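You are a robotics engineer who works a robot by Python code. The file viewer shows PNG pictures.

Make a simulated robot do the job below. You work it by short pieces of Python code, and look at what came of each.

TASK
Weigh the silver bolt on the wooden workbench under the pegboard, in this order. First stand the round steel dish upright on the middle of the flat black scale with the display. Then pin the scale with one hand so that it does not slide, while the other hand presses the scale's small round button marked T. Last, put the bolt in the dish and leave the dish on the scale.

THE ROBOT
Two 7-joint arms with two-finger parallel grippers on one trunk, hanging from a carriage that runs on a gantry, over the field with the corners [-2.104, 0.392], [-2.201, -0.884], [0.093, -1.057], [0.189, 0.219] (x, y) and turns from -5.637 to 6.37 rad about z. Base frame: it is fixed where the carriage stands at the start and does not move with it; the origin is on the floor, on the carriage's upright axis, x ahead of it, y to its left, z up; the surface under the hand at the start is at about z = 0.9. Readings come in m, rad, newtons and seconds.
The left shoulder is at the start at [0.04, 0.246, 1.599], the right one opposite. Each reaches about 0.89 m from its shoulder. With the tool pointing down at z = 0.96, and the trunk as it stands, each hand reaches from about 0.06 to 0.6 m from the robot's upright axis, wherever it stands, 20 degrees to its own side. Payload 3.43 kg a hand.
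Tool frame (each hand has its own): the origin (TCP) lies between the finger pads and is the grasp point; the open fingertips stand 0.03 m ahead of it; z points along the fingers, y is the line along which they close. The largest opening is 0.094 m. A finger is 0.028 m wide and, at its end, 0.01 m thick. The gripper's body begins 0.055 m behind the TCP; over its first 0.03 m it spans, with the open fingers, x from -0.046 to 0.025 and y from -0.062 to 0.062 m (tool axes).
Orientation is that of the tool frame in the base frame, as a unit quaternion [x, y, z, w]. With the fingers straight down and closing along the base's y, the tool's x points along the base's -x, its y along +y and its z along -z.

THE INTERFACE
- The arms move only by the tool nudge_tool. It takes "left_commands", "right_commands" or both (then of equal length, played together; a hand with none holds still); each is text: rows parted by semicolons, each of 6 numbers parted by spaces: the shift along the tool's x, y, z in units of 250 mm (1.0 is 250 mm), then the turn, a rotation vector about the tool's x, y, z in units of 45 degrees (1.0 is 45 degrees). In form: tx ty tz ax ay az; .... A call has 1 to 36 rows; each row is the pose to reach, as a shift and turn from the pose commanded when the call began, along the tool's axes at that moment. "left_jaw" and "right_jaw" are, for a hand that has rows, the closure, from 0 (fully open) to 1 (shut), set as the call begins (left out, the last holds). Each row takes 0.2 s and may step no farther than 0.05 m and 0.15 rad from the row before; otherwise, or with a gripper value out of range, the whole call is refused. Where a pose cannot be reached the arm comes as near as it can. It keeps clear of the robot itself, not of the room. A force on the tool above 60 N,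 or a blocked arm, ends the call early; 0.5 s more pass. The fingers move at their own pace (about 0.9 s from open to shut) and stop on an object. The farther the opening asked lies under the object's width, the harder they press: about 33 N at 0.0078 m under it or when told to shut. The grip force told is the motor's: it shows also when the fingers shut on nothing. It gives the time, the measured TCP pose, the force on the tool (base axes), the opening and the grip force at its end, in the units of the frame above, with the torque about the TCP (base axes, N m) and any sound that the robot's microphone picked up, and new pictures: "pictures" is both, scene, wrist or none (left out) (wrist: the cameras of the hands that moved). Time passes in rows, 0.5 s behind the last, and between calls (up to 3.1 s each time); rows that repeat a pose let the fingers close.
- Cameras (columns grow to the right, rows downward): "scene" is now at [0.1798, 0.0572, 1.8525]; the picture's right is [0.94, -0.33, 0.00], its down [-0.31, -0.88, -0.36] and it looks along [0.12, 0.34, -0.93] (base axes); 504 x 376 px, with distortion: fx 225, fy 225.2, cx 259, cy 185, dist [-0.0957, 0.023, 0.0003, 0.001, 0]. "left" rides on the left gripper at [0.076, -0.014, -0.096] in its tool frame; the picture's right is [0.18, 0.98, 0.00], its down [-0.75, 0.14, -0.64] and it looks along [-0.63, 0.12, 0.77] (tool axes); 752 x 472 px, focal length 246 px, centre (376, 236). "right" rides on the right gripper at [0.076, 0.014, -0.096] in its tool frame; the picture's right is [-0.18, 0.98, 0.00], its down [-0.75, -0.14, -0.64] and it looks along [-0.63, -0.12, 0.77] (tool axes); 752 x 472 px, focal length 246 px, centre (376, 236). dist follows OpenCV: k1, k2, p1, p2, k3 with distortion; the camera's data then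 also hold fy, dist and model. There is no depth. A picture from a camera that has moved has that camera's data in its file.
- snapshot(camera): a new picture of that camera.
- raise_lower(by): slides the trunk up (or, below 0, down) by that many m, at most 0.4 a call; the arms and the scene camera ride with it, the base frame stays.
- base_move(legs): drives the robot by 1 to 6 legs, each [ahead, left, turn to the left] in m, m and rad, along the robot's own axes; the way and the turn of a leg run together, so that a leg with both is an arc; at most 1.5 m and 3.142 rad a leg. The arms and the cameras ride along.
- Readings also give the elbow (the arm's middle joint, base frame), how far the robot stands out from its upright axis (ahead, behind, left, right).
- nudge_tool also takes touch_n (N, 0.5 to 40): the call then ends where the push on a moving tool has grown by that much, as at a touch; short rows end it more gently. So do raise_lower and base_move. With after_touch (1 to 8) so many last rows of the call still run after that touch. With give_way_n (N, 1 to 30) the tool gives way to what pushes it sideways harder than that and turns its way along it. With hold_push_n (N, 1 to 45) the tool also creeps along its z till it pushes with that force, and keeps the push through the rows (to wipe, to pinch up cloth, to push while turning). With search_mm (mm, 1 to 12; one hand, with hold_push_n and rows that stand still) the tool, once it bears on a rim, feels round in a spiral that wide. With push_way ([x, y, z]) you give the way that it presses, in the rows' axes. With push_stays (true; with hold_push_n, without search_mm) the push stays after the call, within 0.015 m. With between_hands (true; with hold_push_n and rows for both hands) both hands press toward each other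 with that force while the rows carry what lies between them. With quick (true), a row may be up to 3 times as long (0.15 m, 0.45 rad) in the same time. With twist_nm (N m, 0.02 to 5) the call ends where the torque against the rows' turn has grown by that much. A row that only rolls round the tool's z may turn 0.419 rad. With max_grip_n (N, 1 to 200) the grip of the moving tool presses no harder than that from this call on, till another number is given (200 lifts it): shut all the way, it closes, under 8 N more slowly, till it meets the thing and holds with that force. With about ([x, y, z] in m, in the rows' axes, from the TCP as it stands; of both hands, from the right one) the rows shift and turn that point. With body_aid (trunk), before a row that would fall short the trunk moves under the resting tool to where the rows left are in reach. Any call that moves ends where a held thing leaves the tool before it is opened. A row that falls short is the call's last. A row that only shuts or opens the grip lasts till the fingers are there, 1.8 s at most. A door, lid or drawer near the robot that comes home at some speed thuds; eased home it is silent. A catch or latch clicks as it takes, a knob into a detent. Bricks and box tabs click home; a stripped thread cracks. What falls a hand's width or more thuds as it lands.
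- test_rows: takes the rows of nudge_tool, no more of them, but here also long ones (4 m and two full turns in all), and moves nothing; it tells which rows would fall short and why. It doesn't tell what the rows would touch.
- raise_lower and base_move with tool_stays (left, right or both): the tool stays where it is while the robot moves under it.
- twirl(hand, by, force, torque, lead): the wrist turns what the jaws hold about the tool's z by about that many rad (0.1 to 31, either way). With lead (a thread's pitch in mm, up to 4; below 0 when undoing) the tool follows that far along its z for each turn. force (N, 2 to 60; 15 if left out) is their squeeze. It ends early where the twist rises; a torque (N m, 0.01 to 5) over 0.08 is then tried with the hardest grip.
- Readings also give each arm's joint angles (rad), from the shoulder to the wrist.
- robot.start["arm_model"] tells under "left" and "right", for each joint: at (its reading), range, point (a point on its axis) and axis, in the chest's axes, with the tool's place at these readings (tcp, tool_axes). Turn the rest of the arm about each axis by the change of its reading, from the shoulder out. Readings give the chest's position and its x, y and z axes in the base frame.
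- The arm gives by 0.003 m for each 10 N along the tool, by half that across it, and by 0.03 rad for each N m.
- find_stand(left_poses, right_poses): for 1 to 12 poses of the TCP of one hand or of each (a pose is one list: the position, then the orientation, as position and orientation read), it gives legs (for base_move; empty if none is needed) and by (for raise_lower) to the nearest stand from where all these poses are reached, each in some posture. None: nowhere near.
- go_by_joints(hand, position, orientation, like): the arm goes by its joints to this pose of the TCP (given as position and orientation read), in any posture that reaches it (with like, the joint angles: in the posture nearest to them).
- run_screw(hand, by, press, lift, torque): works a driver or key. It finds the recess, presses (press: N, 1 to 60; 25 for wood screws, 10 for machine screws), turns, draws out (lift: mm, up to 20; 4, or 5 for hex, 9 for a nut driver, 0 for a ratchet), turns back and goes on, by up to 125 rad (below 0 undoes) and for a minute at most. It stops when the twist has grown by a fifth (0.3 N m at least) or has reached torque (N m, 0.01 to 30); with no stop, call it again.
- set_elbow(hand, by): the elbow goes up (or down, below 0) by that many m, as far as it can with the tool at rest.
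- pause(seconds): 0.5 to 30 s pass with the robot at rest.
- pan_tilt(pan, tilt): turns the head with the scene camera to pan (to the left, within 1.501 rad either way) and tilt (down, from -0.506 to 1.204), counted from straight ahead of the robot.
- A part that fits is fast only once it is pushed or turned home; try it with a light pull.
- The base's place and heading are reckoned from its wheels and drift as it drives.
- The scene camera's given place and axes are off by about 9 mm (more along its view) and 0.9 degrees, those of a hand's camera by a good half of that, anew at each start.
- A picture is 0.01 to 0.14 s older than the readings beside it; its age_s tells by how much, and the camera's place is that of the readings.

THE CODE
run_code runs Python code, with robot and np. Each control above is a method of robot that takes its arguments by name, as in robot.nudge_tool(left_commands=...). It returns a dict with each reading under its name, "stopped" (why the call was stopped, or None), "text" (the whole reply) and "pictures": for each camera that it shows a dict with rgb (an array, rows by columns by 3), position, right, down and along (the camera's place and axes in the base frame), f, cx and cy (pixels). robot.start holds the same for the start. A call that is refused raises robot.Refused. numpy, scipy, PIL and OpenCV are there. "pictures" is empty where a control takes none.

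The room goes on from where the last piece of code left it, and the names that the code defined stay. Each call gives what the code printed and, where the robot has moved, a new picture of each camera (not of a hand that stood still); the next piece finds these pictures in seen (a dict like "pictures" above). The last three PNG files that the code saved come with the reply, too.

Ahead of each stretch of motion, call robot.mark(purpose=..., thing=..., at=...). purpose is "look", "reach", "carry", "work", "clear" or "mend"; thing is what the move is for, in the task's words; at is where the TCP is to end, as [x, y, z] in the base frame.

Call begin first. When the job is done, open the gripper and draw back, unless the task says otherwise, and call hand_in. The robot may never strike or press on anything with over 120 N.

Request:
begin()

```text
The code runs in /workdir/runs/start0.
t: 0.0
left_position: [0.2516, 0.3004, 1.1334]
left_orientation: [0.0, 1.0, 0.001, 0.0]
left_contact_force: [0.5, 0.5, 0.6]
left_torque: [0.01, -0.05, -0.02]
left_width: 0.094
left_grasp_force: 0.0
left_joint angles: [-0.518, -0.068, 0.162, 2.271, 0.127, -1.749, -0.3]
left_elbow: [-0.0989, 0.2283, 1.2889]
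right_position: [0.457, 0.0792, 1.2374]
right_orientation: [0.0, 1.0, 0.0, -0.001]
right_contact_force: [0.3, 0.2, -0.1]
right_torque: [0.01, 0.03, 0.02]
right_width: 0.0941
right_grasp_force: 0.2
right_joint angles: [0.485, -0.209, -0.81, 1.466, 0.529, -2.004, 0.323]
right_elbow: [0.2128, -0.1533, 1.3182]
trunk travel left (down, up): [-0.752, 0.029]
robot x, y, heading: [-0.0031, -0.0033, 0.005]
stands out: [0.506, 0.17, 0.362, 0.314]
chest position: [-0.0006, -0.0001, 1.5985]
chest axes: [[1.0, 0.0, 0.0], [0.0, 1.0, 0.0], [0.0, 0.0, 1.0]]
head pan, tilt: [1.237, 1.201]
at 0 s; pictures: scene, right, left
```

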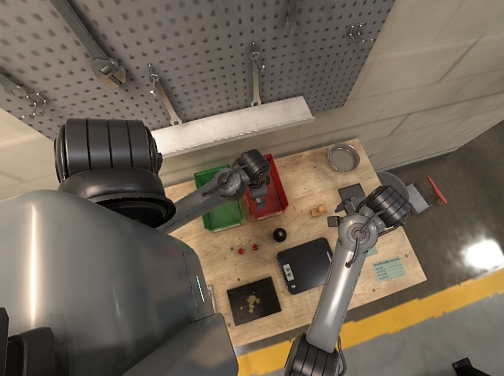

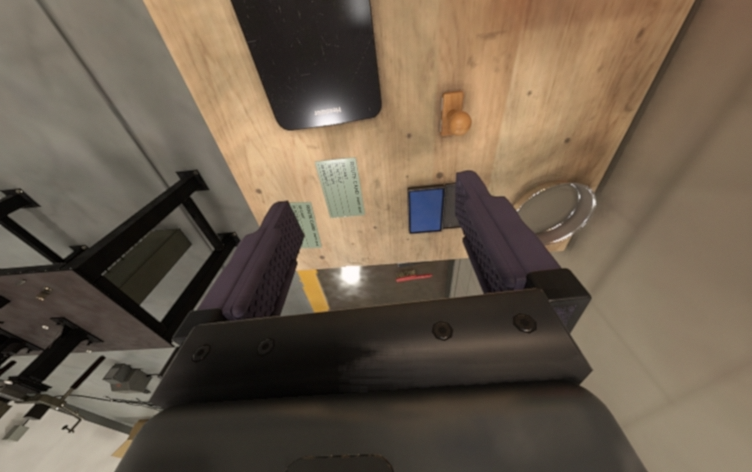

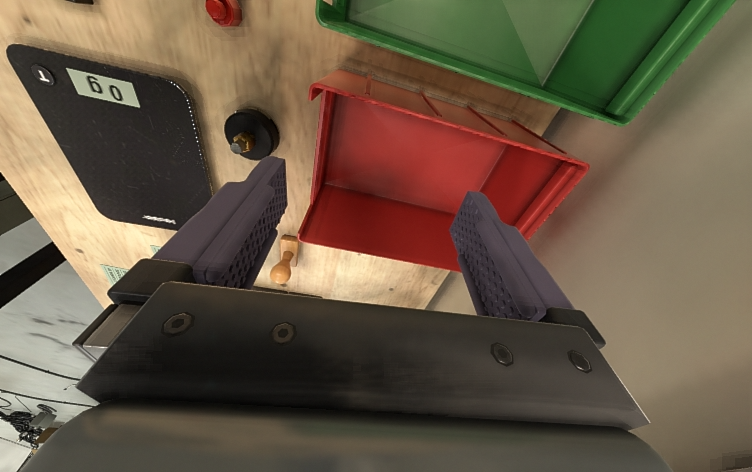

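```python
import cv2, numpy as np
from PIL import Image
print(robot.start.keys())
for k,p in robot.start['pictures'].items():
    print(k,{a:(b if a!='rgb' else b.shape) for a,b in p.items()})
print(robot.start['arm_model'])
print(robot.start['text'])
def save(p,name,box=None,s=3):
    im=Image.fromarray(p['rgb'])
    if box: im=im.crop(box)
    im=im.resize((int(im.width*s),int(im.height*s)),Image.BICUBIC); im.save(name)
P0=robot.start['pictures']
save(P0['scene'],'a.png',(180,120,450,360),5)
save(P0['left'],'b.png',(0,0,376,320),4)
save(P0['right'],'c.png',(200,0,650,300),3)
```

```text
dict_keys(['stopped', 'text', 't', 'left_position', 'left_orientation', 'left_contact_force', 'left_torque', 'left_width', 'left_grasp_force', 'left_joint angles', 'left_elbow', 'right_position', 'right_orientation', 'right_contact_force', 'right_torque', 'right_width', 'right_grasp_force', 'right_joint angles', 'right_elbow', 'trunk travel left (down, up)', 'robot x, y, heading', 'stands out', 'chest position', 'chest axes', 'head pan, tilt', 'pictures', 'arm_model'])
scene {'position': array([0.1798, 0.0572, 1.8525]), 'right': array([ 0.9448, -0.3277,  0.    ]), 'down': array([-0.3055, -0.8806, -0.3624]), 'along': array([ 0.1188,  0.3423, -0.932 ]), 'f': 225.0, 'cx': 259.0, 'cy': 185.0, 'fy': 225.2, 'dist': array([-0.0957,  0.023 ,  0.0003,  0.001 ,  0.    ]), 'model': 'radial', 'age_s': 0.039, 'rgb': (376, 504, 3)}
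right {'position': array([0.3802, 0.0939, 1.3341]), 'right': array([1.847e-01, 9.828e-01, 7.000e-04]), 'down': array([ 0.7541, -0.1422,  0.6411]), 'along': array([ 0.6302, -0.118 , -0.7674]), 'f': 245.8, 'cx': 376.0, 'cy': 236.0, 'age_s': 0.029, 'rgb': (472, 752, 3)}
left {'position': array([0.1773, 0.2858, 1.2293]), 'right': array([-1.850e-01,  9.827e-01, -2.000e-04]), 'down': array([0.7538, 0.142 , 0.6415]), 'along': array([ 0.6305,  0.1186, -0.7671]), 'f': 245.8, 'cx': 376.0, 'cy': 236.0, 'age_s': 0.026, 'rgb': (472, 752, 3)}
{'left': {'at': [-0.51906, -0.0672, 0.16249, 2.27015, 0.12793, -1.74917, -0.3002], 'range': [[-1.15192, 2.96706], [-0.40143, 2.56563], [-2.56563, 2.56563], [0.03491, 2.51327], [-1.46608, 1.46608], [-2.00713, 2.00713], [-3.00197, 3.00197]], 'point': [[0.04, 0.1732, 0.0], [0.04, 0.2462, 0.0], [-0.0103, 0.2394, -0.088], [-0.1011, 0.2285, -0.3091], [0.1788, 0.2773, -0.2901], [0.2523, 0.3, -0.2762], [0.2523, 0.3, -0.3312]], 'axis': [[0.0, -1.0, 0.0], [0.8683, 0.0, -0.496], [0.4949, 0.0672, 0.8663], [0.1733, -0.9846, -0.0227], [-0.1694, -0.0525, 0.9841], [0.2956, -0.9553, 0.0], [0.0, 0.0, 1.0]], 'slides': [False, False, False, False, False, False, False], 'tcp': [0.2523, 0.3, -0.4662], 'tool_axes': [[-1.0, 0.0, 0.0], [0.0, 1.0, 0.0], [0.0, 0.0, -1.0]]}, 'right': {'at': [0.48555, -0.21014, -0.81036, 1.46555, 0.52814, -2.00294, 0.32289], 'range': [[-1.15192, 2.96706], [-0.40143, 2.56563], [-2.56563, 2.56563], [0.03491, 2.51327], [-1.46608, 1.46608], [-2.00713, 2.00713], [-3.00197, 3.00197]], 'point': [[0.04, -0.1732, 0.0], [0.04, -0.2462, 0.0], [0.0864, -0.225, -0.0879], [0.2115, -0.1534, -0.2788], [0.3892, 0.0565, -0.2047], [0.4565, 0.079, -0.172], [0.4565, 0.079, -0.227]], 'axis': [[0.0, -1.0, 0.0], [-0.8844, 0.0, -0.4667], [0.4564, 0.2086, -0.865], [0.7079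, -0.674, 0.211], [0.3973, 0.133, -0.908], [0.3173, -0.9483, -0.0001], [0.0002, 0.0001, -1.0]], 'slides': [False, False, False, False, False, False, False], 'tcp': [0.4565, 0.079, -0.362], 'tool_axes': [[-1.0, 0.0, -0.0002], [0.0, 1.0, 0.0001], [0.0002, 0.0001, -1.0]]}}
t: 0.0
left_position: [0.2516, 0.3004, 1.1334]
left_orientation: [0.0, 1.0, 0.001, 0.0]
left_contact_force: [0.5, 0.5, 0.6]
left_torque: [0.01, -0.05, -0.02]
left_width: 0.094
left_grasp_force: 0.0
left_joint angles: [-0.518, -0.068, 0.162, 2.271, 0.127, -1.749, -0.3]
left_elbow: [-0.0989, 0.2283, 1.2889]
right_position: [0.457, 0.0792, 1.2374]
right_orientation: [0.0, 1.0, 0.0, -0.001]
right_contact_force: [0.3, 0.2, -0.1]
right_torque: [0.01, 0.03, 0.02]
right_width: 0.0941
right_grasp_force: 0.2
right_joint angles: [0.485, -0.209, -0.81, 1.466, 0.529, -2.004, 0.323]
right_elbow: [0.2128, -0.1533, 1.3182]
trunk travel left (down, up): [-0.752, 0.029]
robot x, y, heading: [-0.0031, -0.0033, 0.005]
stands out: [0.506, 0.17, 0.362, 0.314]
chest position: [-0.0006, -0.0001, 1.5985]
chest axes: [[1.0, 0.0, 0.0], [0.0, 1.0, 0.0], [0.0, 0.0, 1.0]]
head pan, tilt: [1.237, 1.201]
at 0 s; pictures: a.png, b.png, c.png
```

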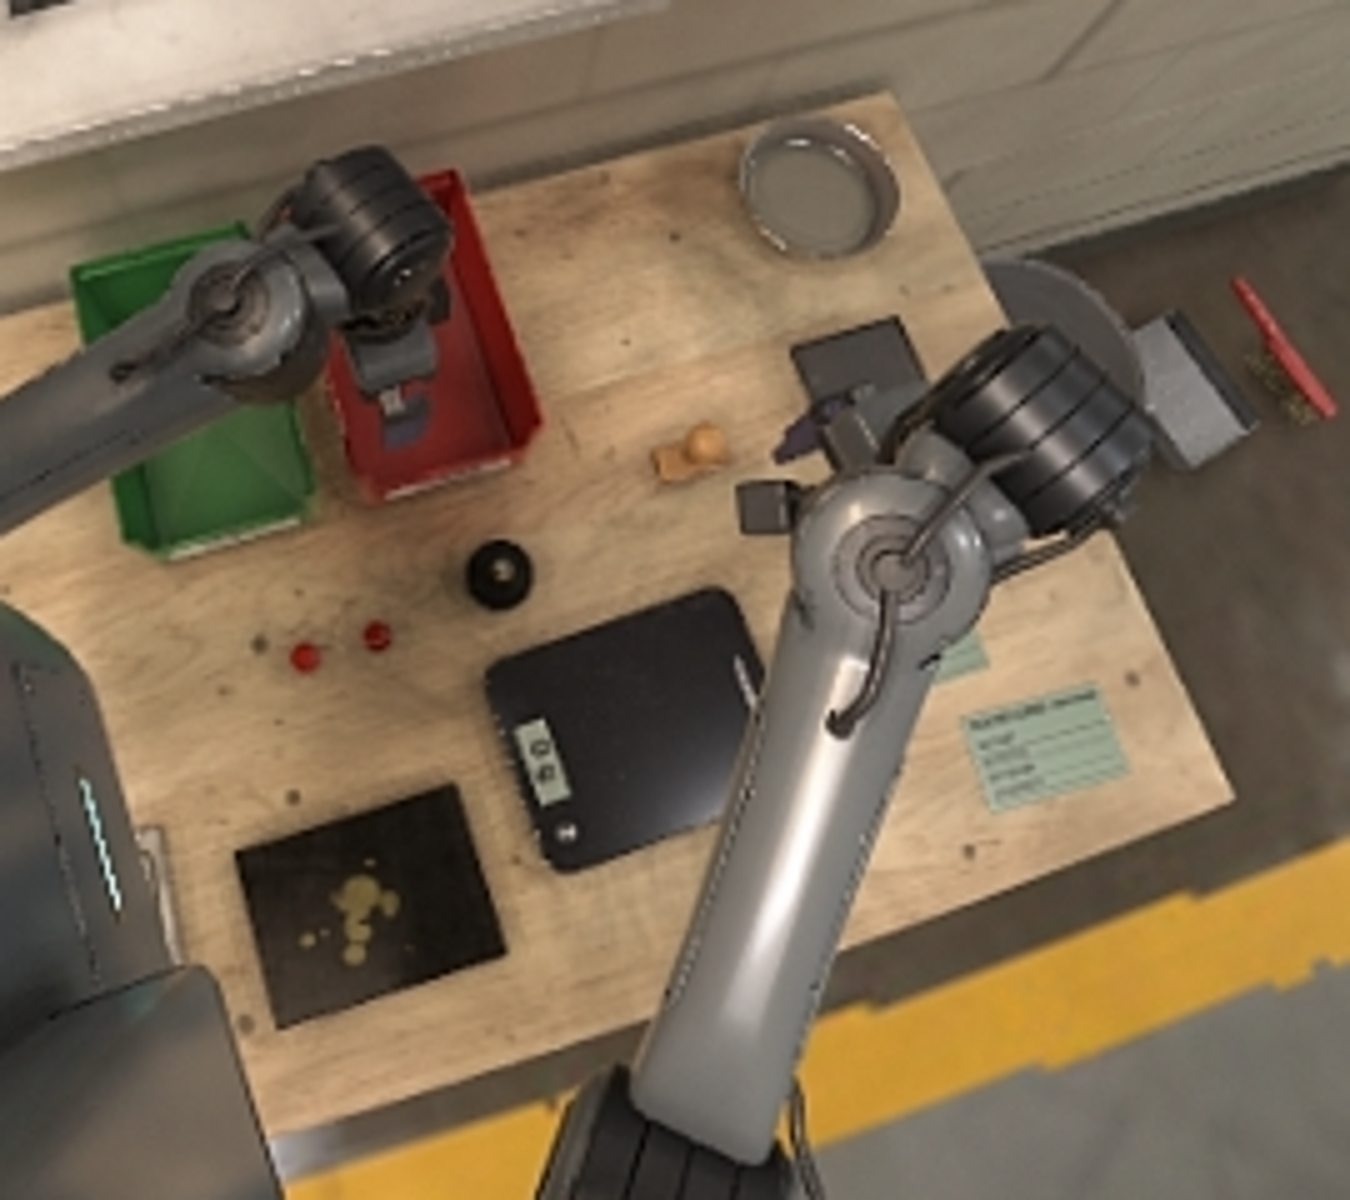

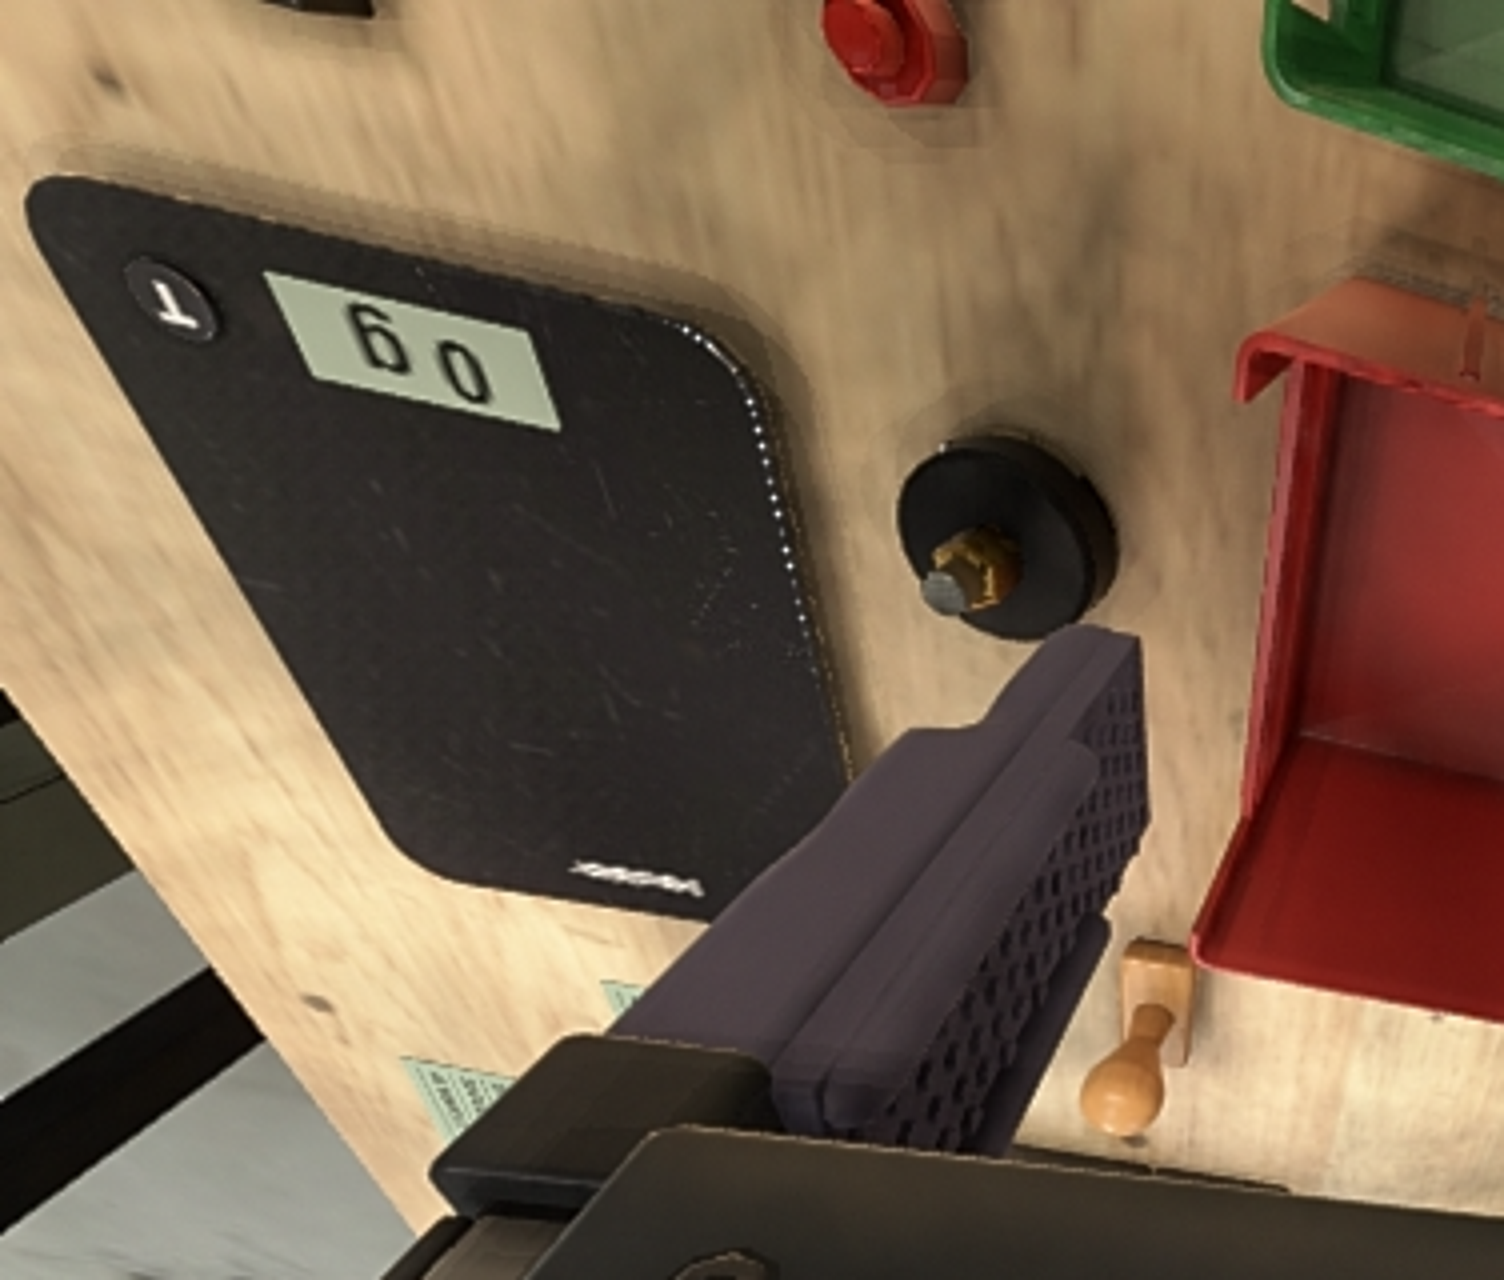

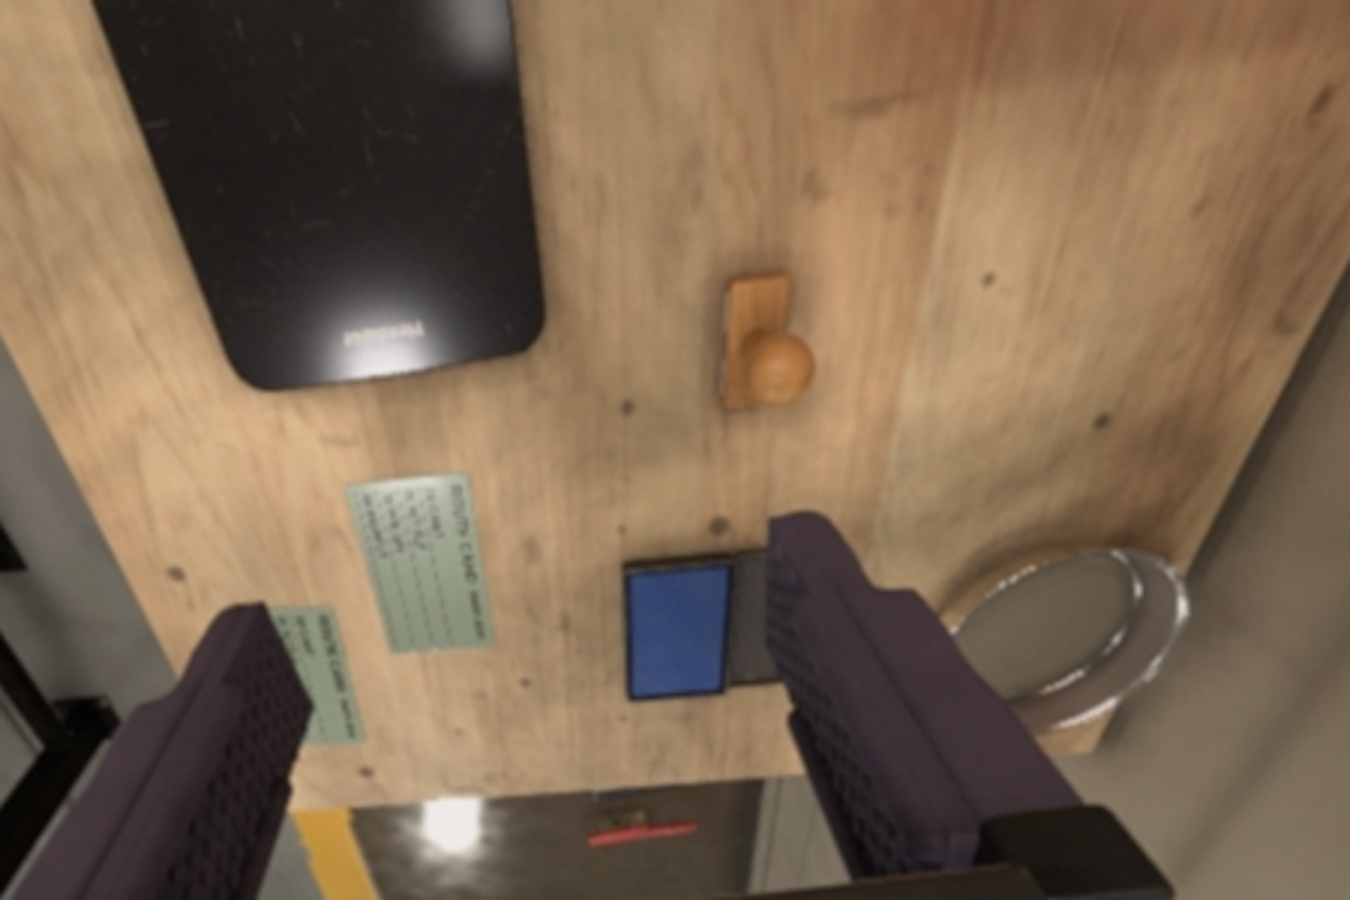

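```python
def ray(p,u,v):
    if 'dist' in p and p.get('dist') is not None:
        K=np.array([[p['f'],0,p['cx']],[0,p.get('fy',p['f']),p['cy']],[0,0,1.]])
        x,y=cv2.undistortPointsIter(np.array([[[u,v]]],float),K,np.array(p['dist']),None,None,(3,100,1e-9))[0,0]
    else:
        x=(u-p['cx'])/p['f']; y=(v-p['cy'])/p['f']
    d=x*np.array(p['right'])+y*np.array(p['down'])+np.array(p['along'])
    return np.array(p['position']),d/np.linalg.norm(d)
def hit(p,u,v,z):
    o,d=ray(p,u,v); return o+d*(z-o[2])/d[2]
def proj(p,X):
    X=np.atleast_2d(X)-p['position']
    c=np.stack([X@p['right'],X@p['down'],X@p['along']],1)
    if 'dist' in p and p.get('dist') is not None:
        K=np.array([[p['f'],0,p['cx']],[0,p.get('fy',p['f']),p['cy']],[0,0,1.]])
        return cv2.projectPoints(c,np.zeros(3),np.zeros(3),K,np.array(p['dist']))[0][:,0]
    return np.stack([p['cx']+p['f']*c[:,0]/c[:,2],p['cy']+p['f']*c[:,1]/c[:,2]],1)
def tri(obs):
    A=np.zeros((3,3));b=np.zeros(3);R=[]
    for p,u,v in obs:
        o,d=ray(p,u,v);M=np.eye(3)-np.outer(d,d);A+=M;b+=M@o;R.append((o,M))
    X=np.linalg.solve(A,b)
    return X,[round(float(np.linalg.norm(M@(X-o))),4) for o,M in R]
np.set_printoptions(precision=4,suppress=True)
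S=P0['scene'];L=P0['left'];Rr=P0['right']
def s5(x,y): return (180+x/5-.4,120+y/5-.4)
print('T',tri([(S,*s5(567,832)),(L,172/4-.4,300/4-.4)]))
print('logo',tri([(S,*s5(744,680)),(L,637/4-.4,878/4-.4),(Rr,200+385/3-.3,333/3-.3)]))
print('stamp',tri([(S,*s5(706,443)),(L,1122/4-.4,1095/4-.4),(Rr,200+780/3-.3,368/3-.3)]))
print('knot',tri([(S,*s5(968,851)),(L,317/4-.4,1003/4-.4)]))
print('knot2',tri([(S,*s5(675,237)),(Rr,200+1102/3,421/3)]))
print('knot3',tri([(S,*s5(1133,679)),(Rr,200+366/3,772/3)]))
print('knot4',tri([(S,*s5(968,851)),(Rr,200+176/3,574/3)]))
for n,(x,y) in dict(dish=(820,188),c1=(890,92),c2=(1235,798),front=(270,1135),back=(0,315),foot=(500,575),silver=(160,880),sc1=(480,665),sc2=(730,580),sc3=(555,880)).items():
    print(n,hit(S,*s5(x,y),0.9))
save(S,'a.png',(140,200,280,376),7)
save(S,'b.png',None,3)
```

```text
T (array([ 0.2783, -0.0368,  0.9356]), [0.0055, 0.0055])
logo (array([0.4538, 0.0127, 0.9361]), [0.0091, 0.0074, 0.0056])
stamp (array([0.4966, 0.195 , 0.9698]), [0.008, 0.0041, 0.0046])
knot (array([ 0.5691, -0.1649,  0.9183]), [0.0081, 0.0081])
knot2 (array([0.6005, 0.4222, 0.8586]), [0.0041, 0.0041])
knot3 (array([ 0.753 , -0.0957,  0.9373]), [0.0075, 0.0075])
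knot4 (array([ 0.563 , -0.1553,  0.9423]), [0.003, 0.003])
dish [0.7355 0.4092 0.9   ]
c1 [0.8561 0.4846 0.9   ]
c2 [ 0.8173 -0.2127  0.9   ]
front [ 0.0028 -0.1657  0.9   ]
back [-0.0415  0.5385  0.9   ]
foot [0.3097 0.1675 0.9   ]
silver [-0.0254  0.0307  0.9   ]
sc1 [0.2681 0.1041 0.9   ]
sc2 [0.4918 0.0984 0.9   ]
sc3 [ 0.266  -0.0691  0.9   ]
at 0 s; pictures: a.png, b.png
```

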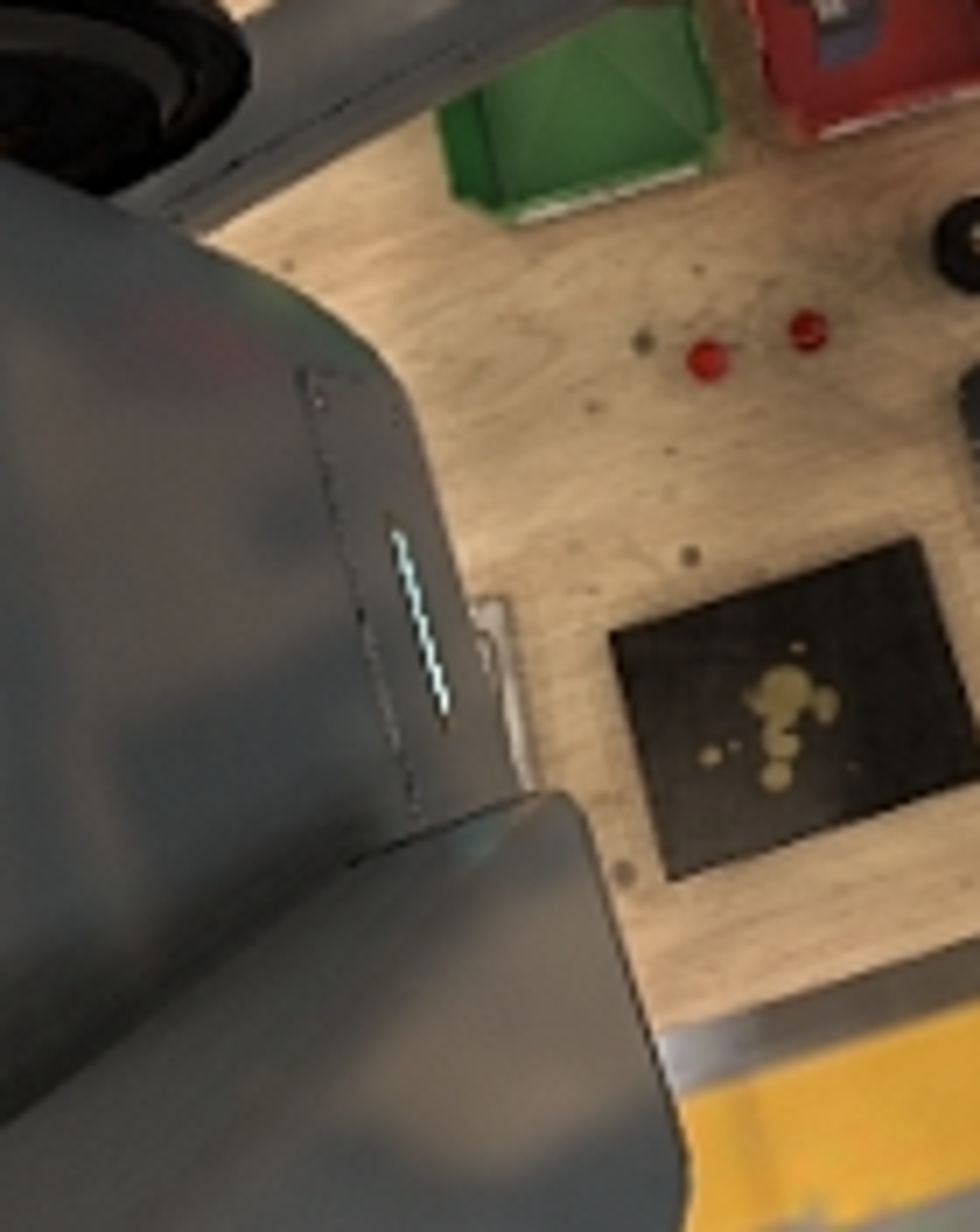

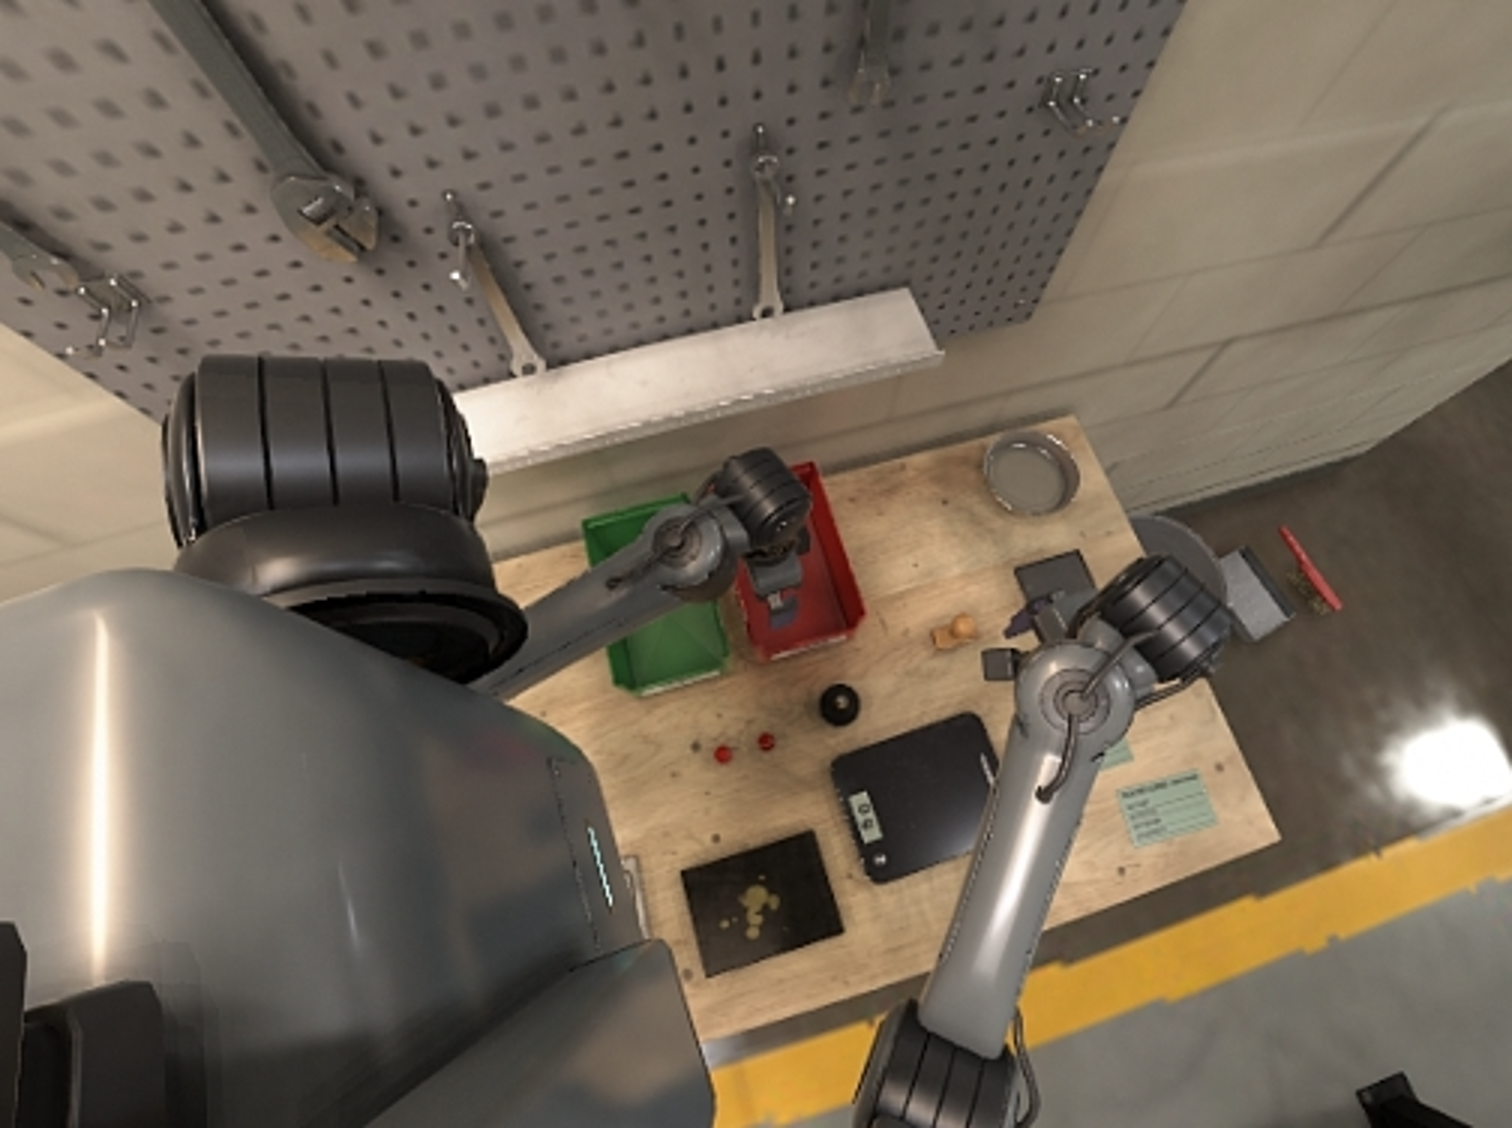

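```python
save(S,'a.png',(320,135,368,180),24)
save(Rr,'b.png',(500,165,610,265),11)
save(L,'c.png',(210,95,295,175),12)
# wall plane
a=hit(S,*s5(0,315),0.9); b=hit(S,*s5(890,92),0.9)
print(a,b)
n=np.array([-(b-a)[1],(b-a)[0],0]);n/=np.linalg.norm(n)
def hitwall(u,v,off=0):
    o,d=ray(S,u,v); return o+d*((a-o)@n-off)/(d@n)
for nm,(u,v) in dict(shelfback_r=(906,289),shelfback_l=(455,394),peg_br=(1030,318),hook=(1060,90),wrench=(767,310),wr2=(330,250)).items():
    print(nm,hitwall(u/3,v/3,0.0))
z=hitwall(906/3,289/3)[2]
print('shelf front',hit(S,942/3,355/3,z),hit(S,490/3,470/3,z))
```

```text
[-0.0415  0.5385  0.9   ] [0.8561 0.4846 0.9   ]
shelfback_r [0.4824 0.507  1.2923]
shelfback_l [-0.0001  0.536   1.2911]
peg_br [0.6664 0.496  1.1927]
hook [0.5821 0.5011 1.4998]
wrench [0.3281 0.5163 1.3057]
wr2 [-0.013   0.5368  1.4874]
shelf front [0.4823 0.4148 1.2923] [0.0204 0.4353 1.2923]
at 0 s; pictures: a.png, b.png, c.png
```

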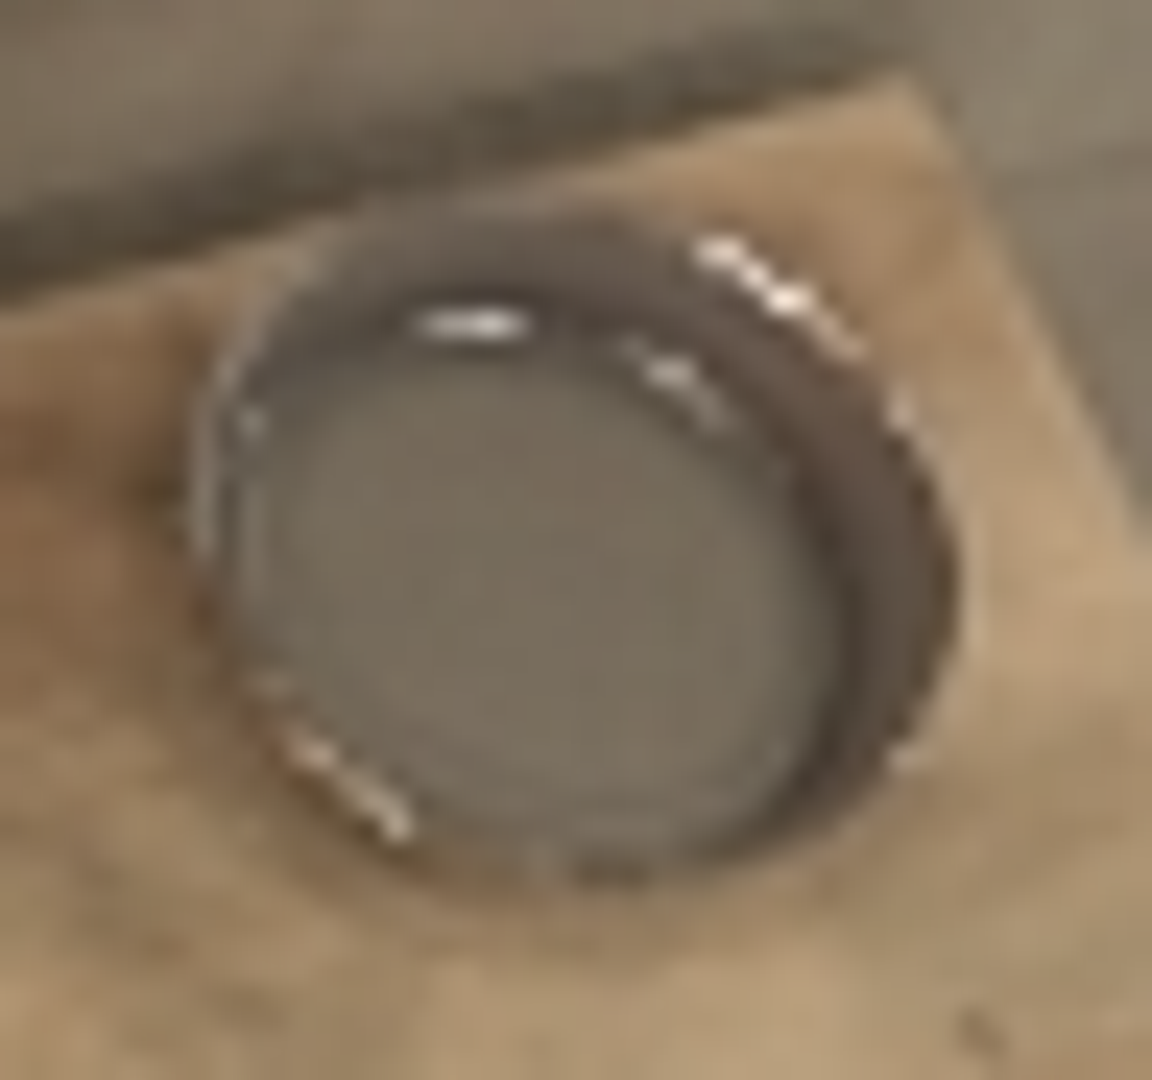

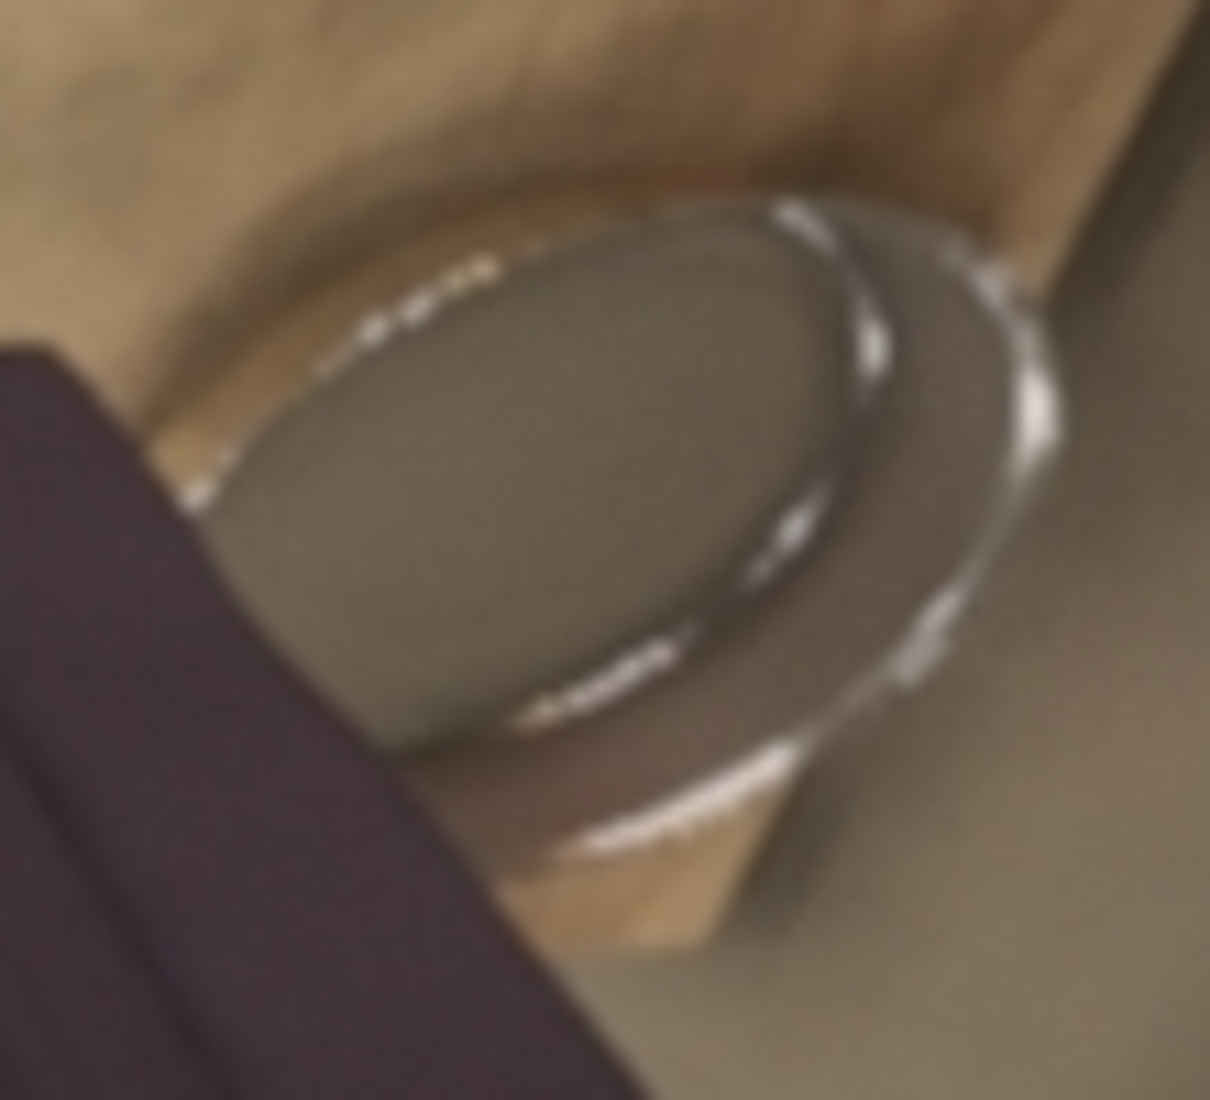

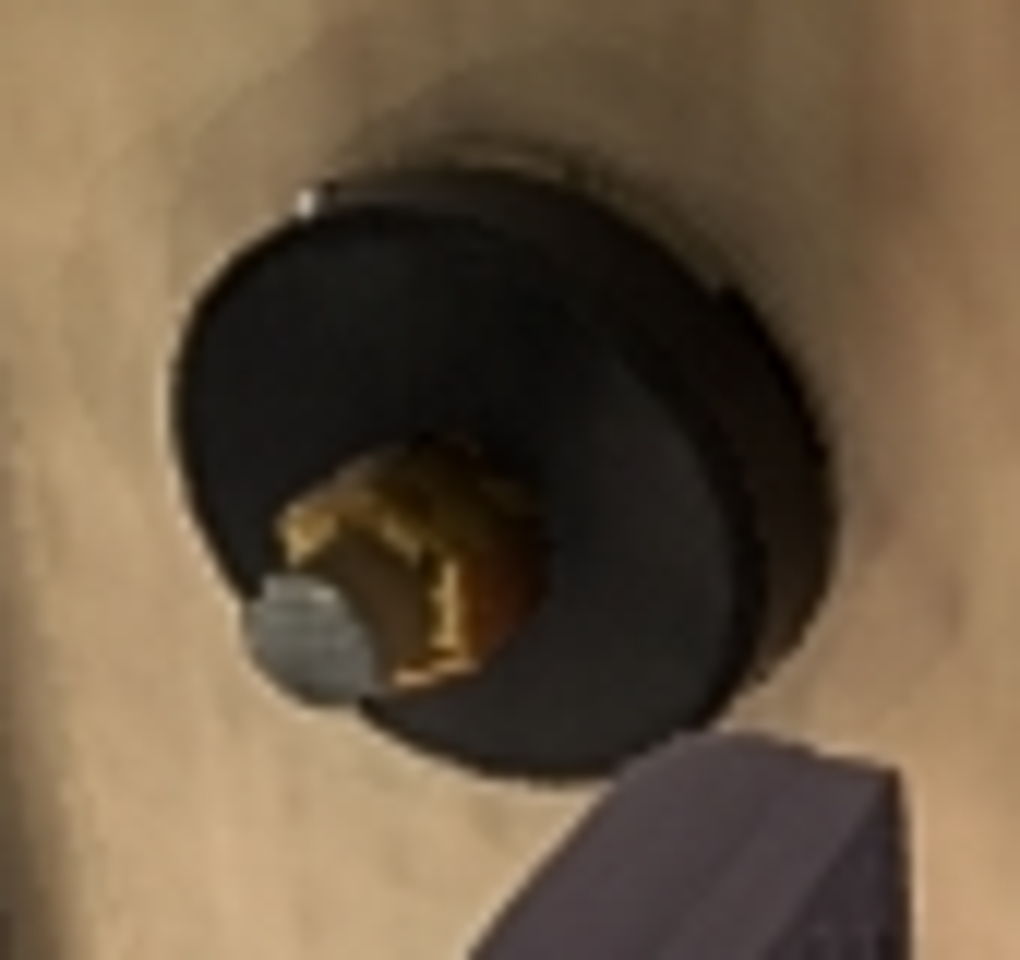

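```python
from scipy.optimize import least_squares
from scipy.spatial.transform import Rotation as Rot
rimS=[(320+x/24-.5,135+y/24-.5) for x,y in [(720,250),(790,298),(850,345),(900,410),(955,560),(905,757),(620,880),(400,825),(315,750),(200,520),(228,385),(305,265),(520,205)]]
rimR=[(500+x/11-.5,165+y/11-.5) for x,y in [(195,495),(375,330),(485,268),(700,208),(860,205),(990,280),(1040,410),(940,620),(780,758),(600,842)]]
def circfit(pts):
    pts=np.array(pts)[:,:2]
    A=np.c_[2*pts,np.ones(len(pts))];s=np.linalg.lstsq(A,(pts**2).sum(1),rcond=None)[0]
    r=np.sqrt(s[2]+s[0]**2+s[1]**2);return s[:2],r,np.std(np.linalg.norm(pts-s[:2],axis=1))
for z in (0.92,0.93,0.94,0.95,0.96):
    print(z,circfit([hit(S,u,v,z) for u,v in rimS]),circfit([hit(Rr,u,v,z) for u,v in rimR]))
qd=[0,1,0,0]
for h in('left','right'):
  for pos in ([0.70,0.33,0.94],[0.64,0.39,0.94]):
    r=robot.find_stand(**{h+'_poses':[pos+qd,[pos[0],pos[1],1.05]+qd,[0.38,-0.04,0.96]+qd]})
    print(h,pos,r['text'])
```

```text
0.92 (array([0.7249, 0.4038]), np.float64(0.07604997918699766), np.float64(0.0008089503302331177)) (array([0.7358, 0.3938]), np.float64(0.0771898827327304), np.float64(0.0004045863312091917))
0.93 (array([0.7191, 0.4001]), np.float64(0.07523442981233734), np.float64(0.0008002752596676183)) (array([0.7272, 0.3865]), np.float64(0.07532584306277883), np.float64(0.0003948160744787492))
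0.94 (array([0.7132, 0.3964]), np.float64(0.07441888043768127), np.float64(0.0007916001891021203)) (array([0.7186, 0.3793]), np.float64(0.07346180339282572), np.float64(0.0003850458177482355))
0.95 (array([0.7074, 0.3927]), np.float64(0.07360333106301942), np.float64(0.0007829251185366159)) (array([0.7101, 0.3721]), np.float64(0.07159776372287213), np.float64(0.00037527556101778507))
0.96 (array([0.7016, 0.389 ]), np.float64(0.0727877816883613), np.float64(0.0007742500479711394)) (array([0.7015, 0.3648]), np.float64(0.0697337240529222), np.float64(0.0003655053042872814))
left [0.7, 0.33, 0.94] legs: [[0.1715, -0.0144, 0.0]]
by: -0.2
left [0.64, 0.39, 0.94] legs: [[0.1715, -0.0144, 0.0]]
by: -0.2
right [0.7, 0.33, 0.94] legs: [[0.1806, 0.1067, 0.0], [0.0, 0.0, 1.047]]
by: -0.1
right [0.64, 0.39, 0.94] legs: [[0.15, 0.15, 0.0], [0.0, 0.0, 1.047]]
by: -0.1
at 0 s; pictures: scene
```

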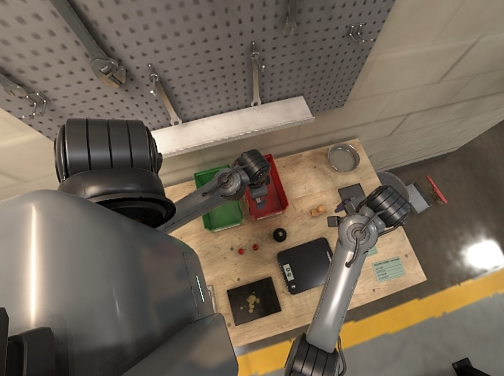

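```python
from scipy.spatial.transform import Slerp
from scipy.interpolate import CubicSpline, PchipInterpolator
ST=dict(robot.start)
def upd(r):
    global ST
    ST.update({k:v for k,v in r.items() if k!='pictures'}); return r
def pose(h): return np.array(ST[h+'_position']),Rot.from_quat(ST[h+'_orientation'])
DOWN=Rot.from_quat([0,1,0,0])
def ori(yaw=0,lean=0,side=0):
    # yaw about z; lean: fingers tip forward (+x); side: fingers tip toward +y (degrees)
    return Rot.from_euler('z',yaw,degrees=True)*Rot.from_euler('x',side,degrees=True)*Rot.from_euler('y',-lean,degrees=True)*DOWN
def path(h,wps,n=None,step=0.04,rstep=0.12,start=None):
    p0,R0=start or pose(h)
    Ps=[p0]+[np.array(w[0],float) for w in wps]; Rs=[R0]+[w[1] for w in wps]
    d=[max(np.linalg.norm(Ps[i+1]-Ps[i])/step,(Rs[i].inv()*Rs[i+1]).magnitude()/rstep,1e-3) for i in range(len(wps))]
    t=np.r_[0,np.cumsum(d)]
    f=PchipInterpolator(t,np.array(Ps)) if len(wps)>1 else (lambda s:Ps[0]+np.outer(s/t[-1],Ps[1]-Ps[0]))
    sl=Slerp(t,Rot.concatenate(Rs))
    N=n or max(2,int(np.ceil(t[-1]*1.25)))
    while True:
        u=np.arange(1,N+1)/N
        a=0.25
        s=np.where(u<a,u*u/(2*a*(1-a)),np.where(u>1-a,1-(1-u)**2/(2*a*(1-a)),(u-a/2)/(1-a)))*t[-1]
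        s=np.clip(s,0,t[-1]);P=f(s);R=sl(s)
        dp=np.linalg.norm(np.diff(np.vstack([p0,P]),axis=0),axis=1).max()
        RR=Rot.concatenate([R0,R]);dr=(RR[:-1].inv()*RR[1:]).magnitude().max()
        if n or (dp<0.048 and dr<0.145): break
        N+=1
    return P,R
def rows(h,P,R,start=None):
    p0,R0=start or pose(h)
    out=[]
    for i in range(len(P)):
        t=R0.inv().apply(P[i]-p0)/0.25; a=(R0.inv()*R[i]).as_rotvec()/(np.pi/4)
        out.append(' '.join('%.5f'%x for x in np.r_[t,a]))
    return '; '.join(out)
def plan(left=None,right=None,**k):
    W={h:w for h,w in(('left',left),('right',right)) if w}
    n=k.pop('n',None) or max(len(path(h,w,**k)[0]) for h,w in W.items())
    return {h+'_commands':rows(h,*path(h,w,n=n,**k)) for h,w in W.items()}
def show(r):
    print('stopped',r['stopped'],'t',r.get('t'))
    for k in r:
        if k not in('text','pictures','stopped','t','arm_model','chest axes'): print(' ',k,r[k])
robot.mark(purpose='reach',thing='round steel dish',at=[0.72,0.314,0.945])
r=upd(robot.base_move(legs=[[0.168,-0.03,0]]))
print(r['text'])
```

```text
t: 1.7
left_position: [0.4193, 0.2697, 1.1332]
left_orientation: [0.0, 1.0, 0.001, 0.0]
left_contact_force: [0.0, -0.2, 0.3]
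left_torque: [-0.03, 0.01, -0.01]
left_width: 0.094
left_grasp_force: 0.0
left_joint angles: [-0.518, -0.066, 0.162, 2.271, 0.127, -1.749, -0.3]
left_elbow: [0.067, 0.1982, 1.2876]
right_position: [0.623, 0.0494, 1.2373]
right_orientation: [0.0, 1.0, 0.0, -0.001]
right_contact_force: [0.4, 0.2, 0.5]
right_torque: [0.0, 0.02, 0.01]
right_width: 0.0941
right_grasp_force: 0.0
right_joint angles: [0.485, -0.211, -0.81, 1.466, 0.529, -2.004, 0.323]
right_elbow: [0.3774, -0.1831, 1.3217]
trunk travel left (down, up): [-0.752, 0.029]
robot x, y, heading: [0.1679, -0.0319, -0.002]
stands out: [0.506, 0.17, 0.362, 0.314]
chest position: [0.1666, -0.0296, 1.5982]
chest axes: [[1.0, 0.0, 0.0001], [0.0, 1.0, 0.0], [-0.0001, 0.0, 1.0]]
head pan, tilt: [1.237, 1.201]
at 2 s; pictures: scene, right, left
```

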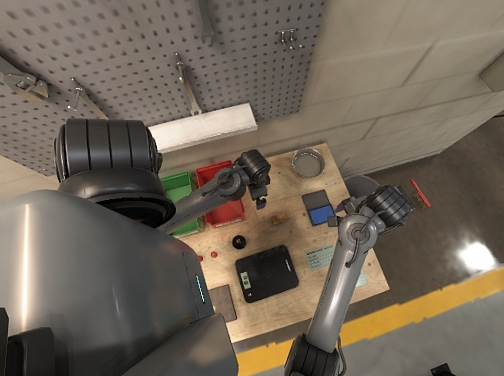

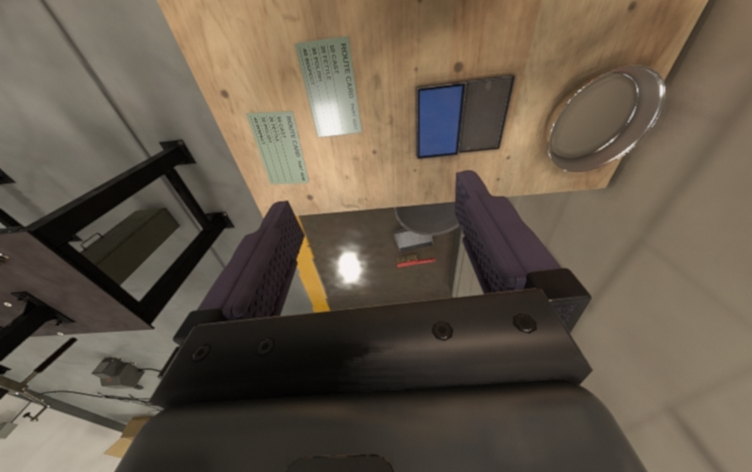

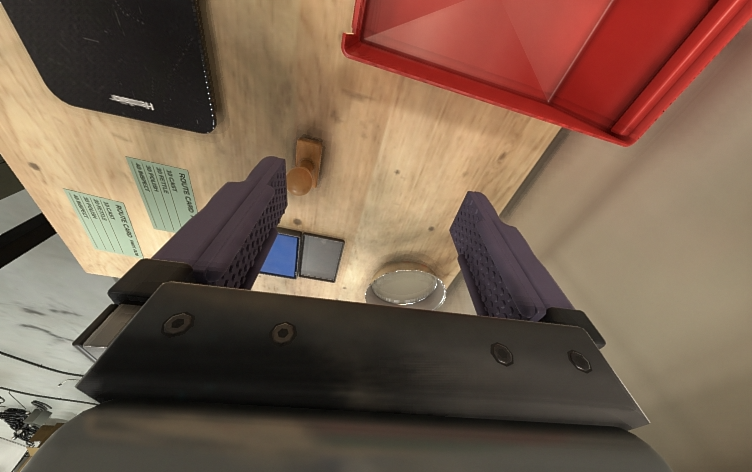

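```python
P1=dict(seen)
for k,p in P1.items(): print(k,p['position'],p['along'])
save(P1['scene'],'a.png',(190,130,400,340),6)
save(P1['left'],'b.png',(0,60,480,330),3)
save(P1['right'],'c.png',(200,0,700,230),3)
```

```text
scene [0.3467 0.0271 1.8525] [ 0.1189  0.3424 -0.932 ]
right [0.5456 0.0631 1.3322] [ 0.6302 -0.1186 -0.7673]
left [0.3445 0.2555 1.2287] [ 0.6305  0.1182 -0.7671]
at 2 s; pictures: a.png, b.png, c.png
```

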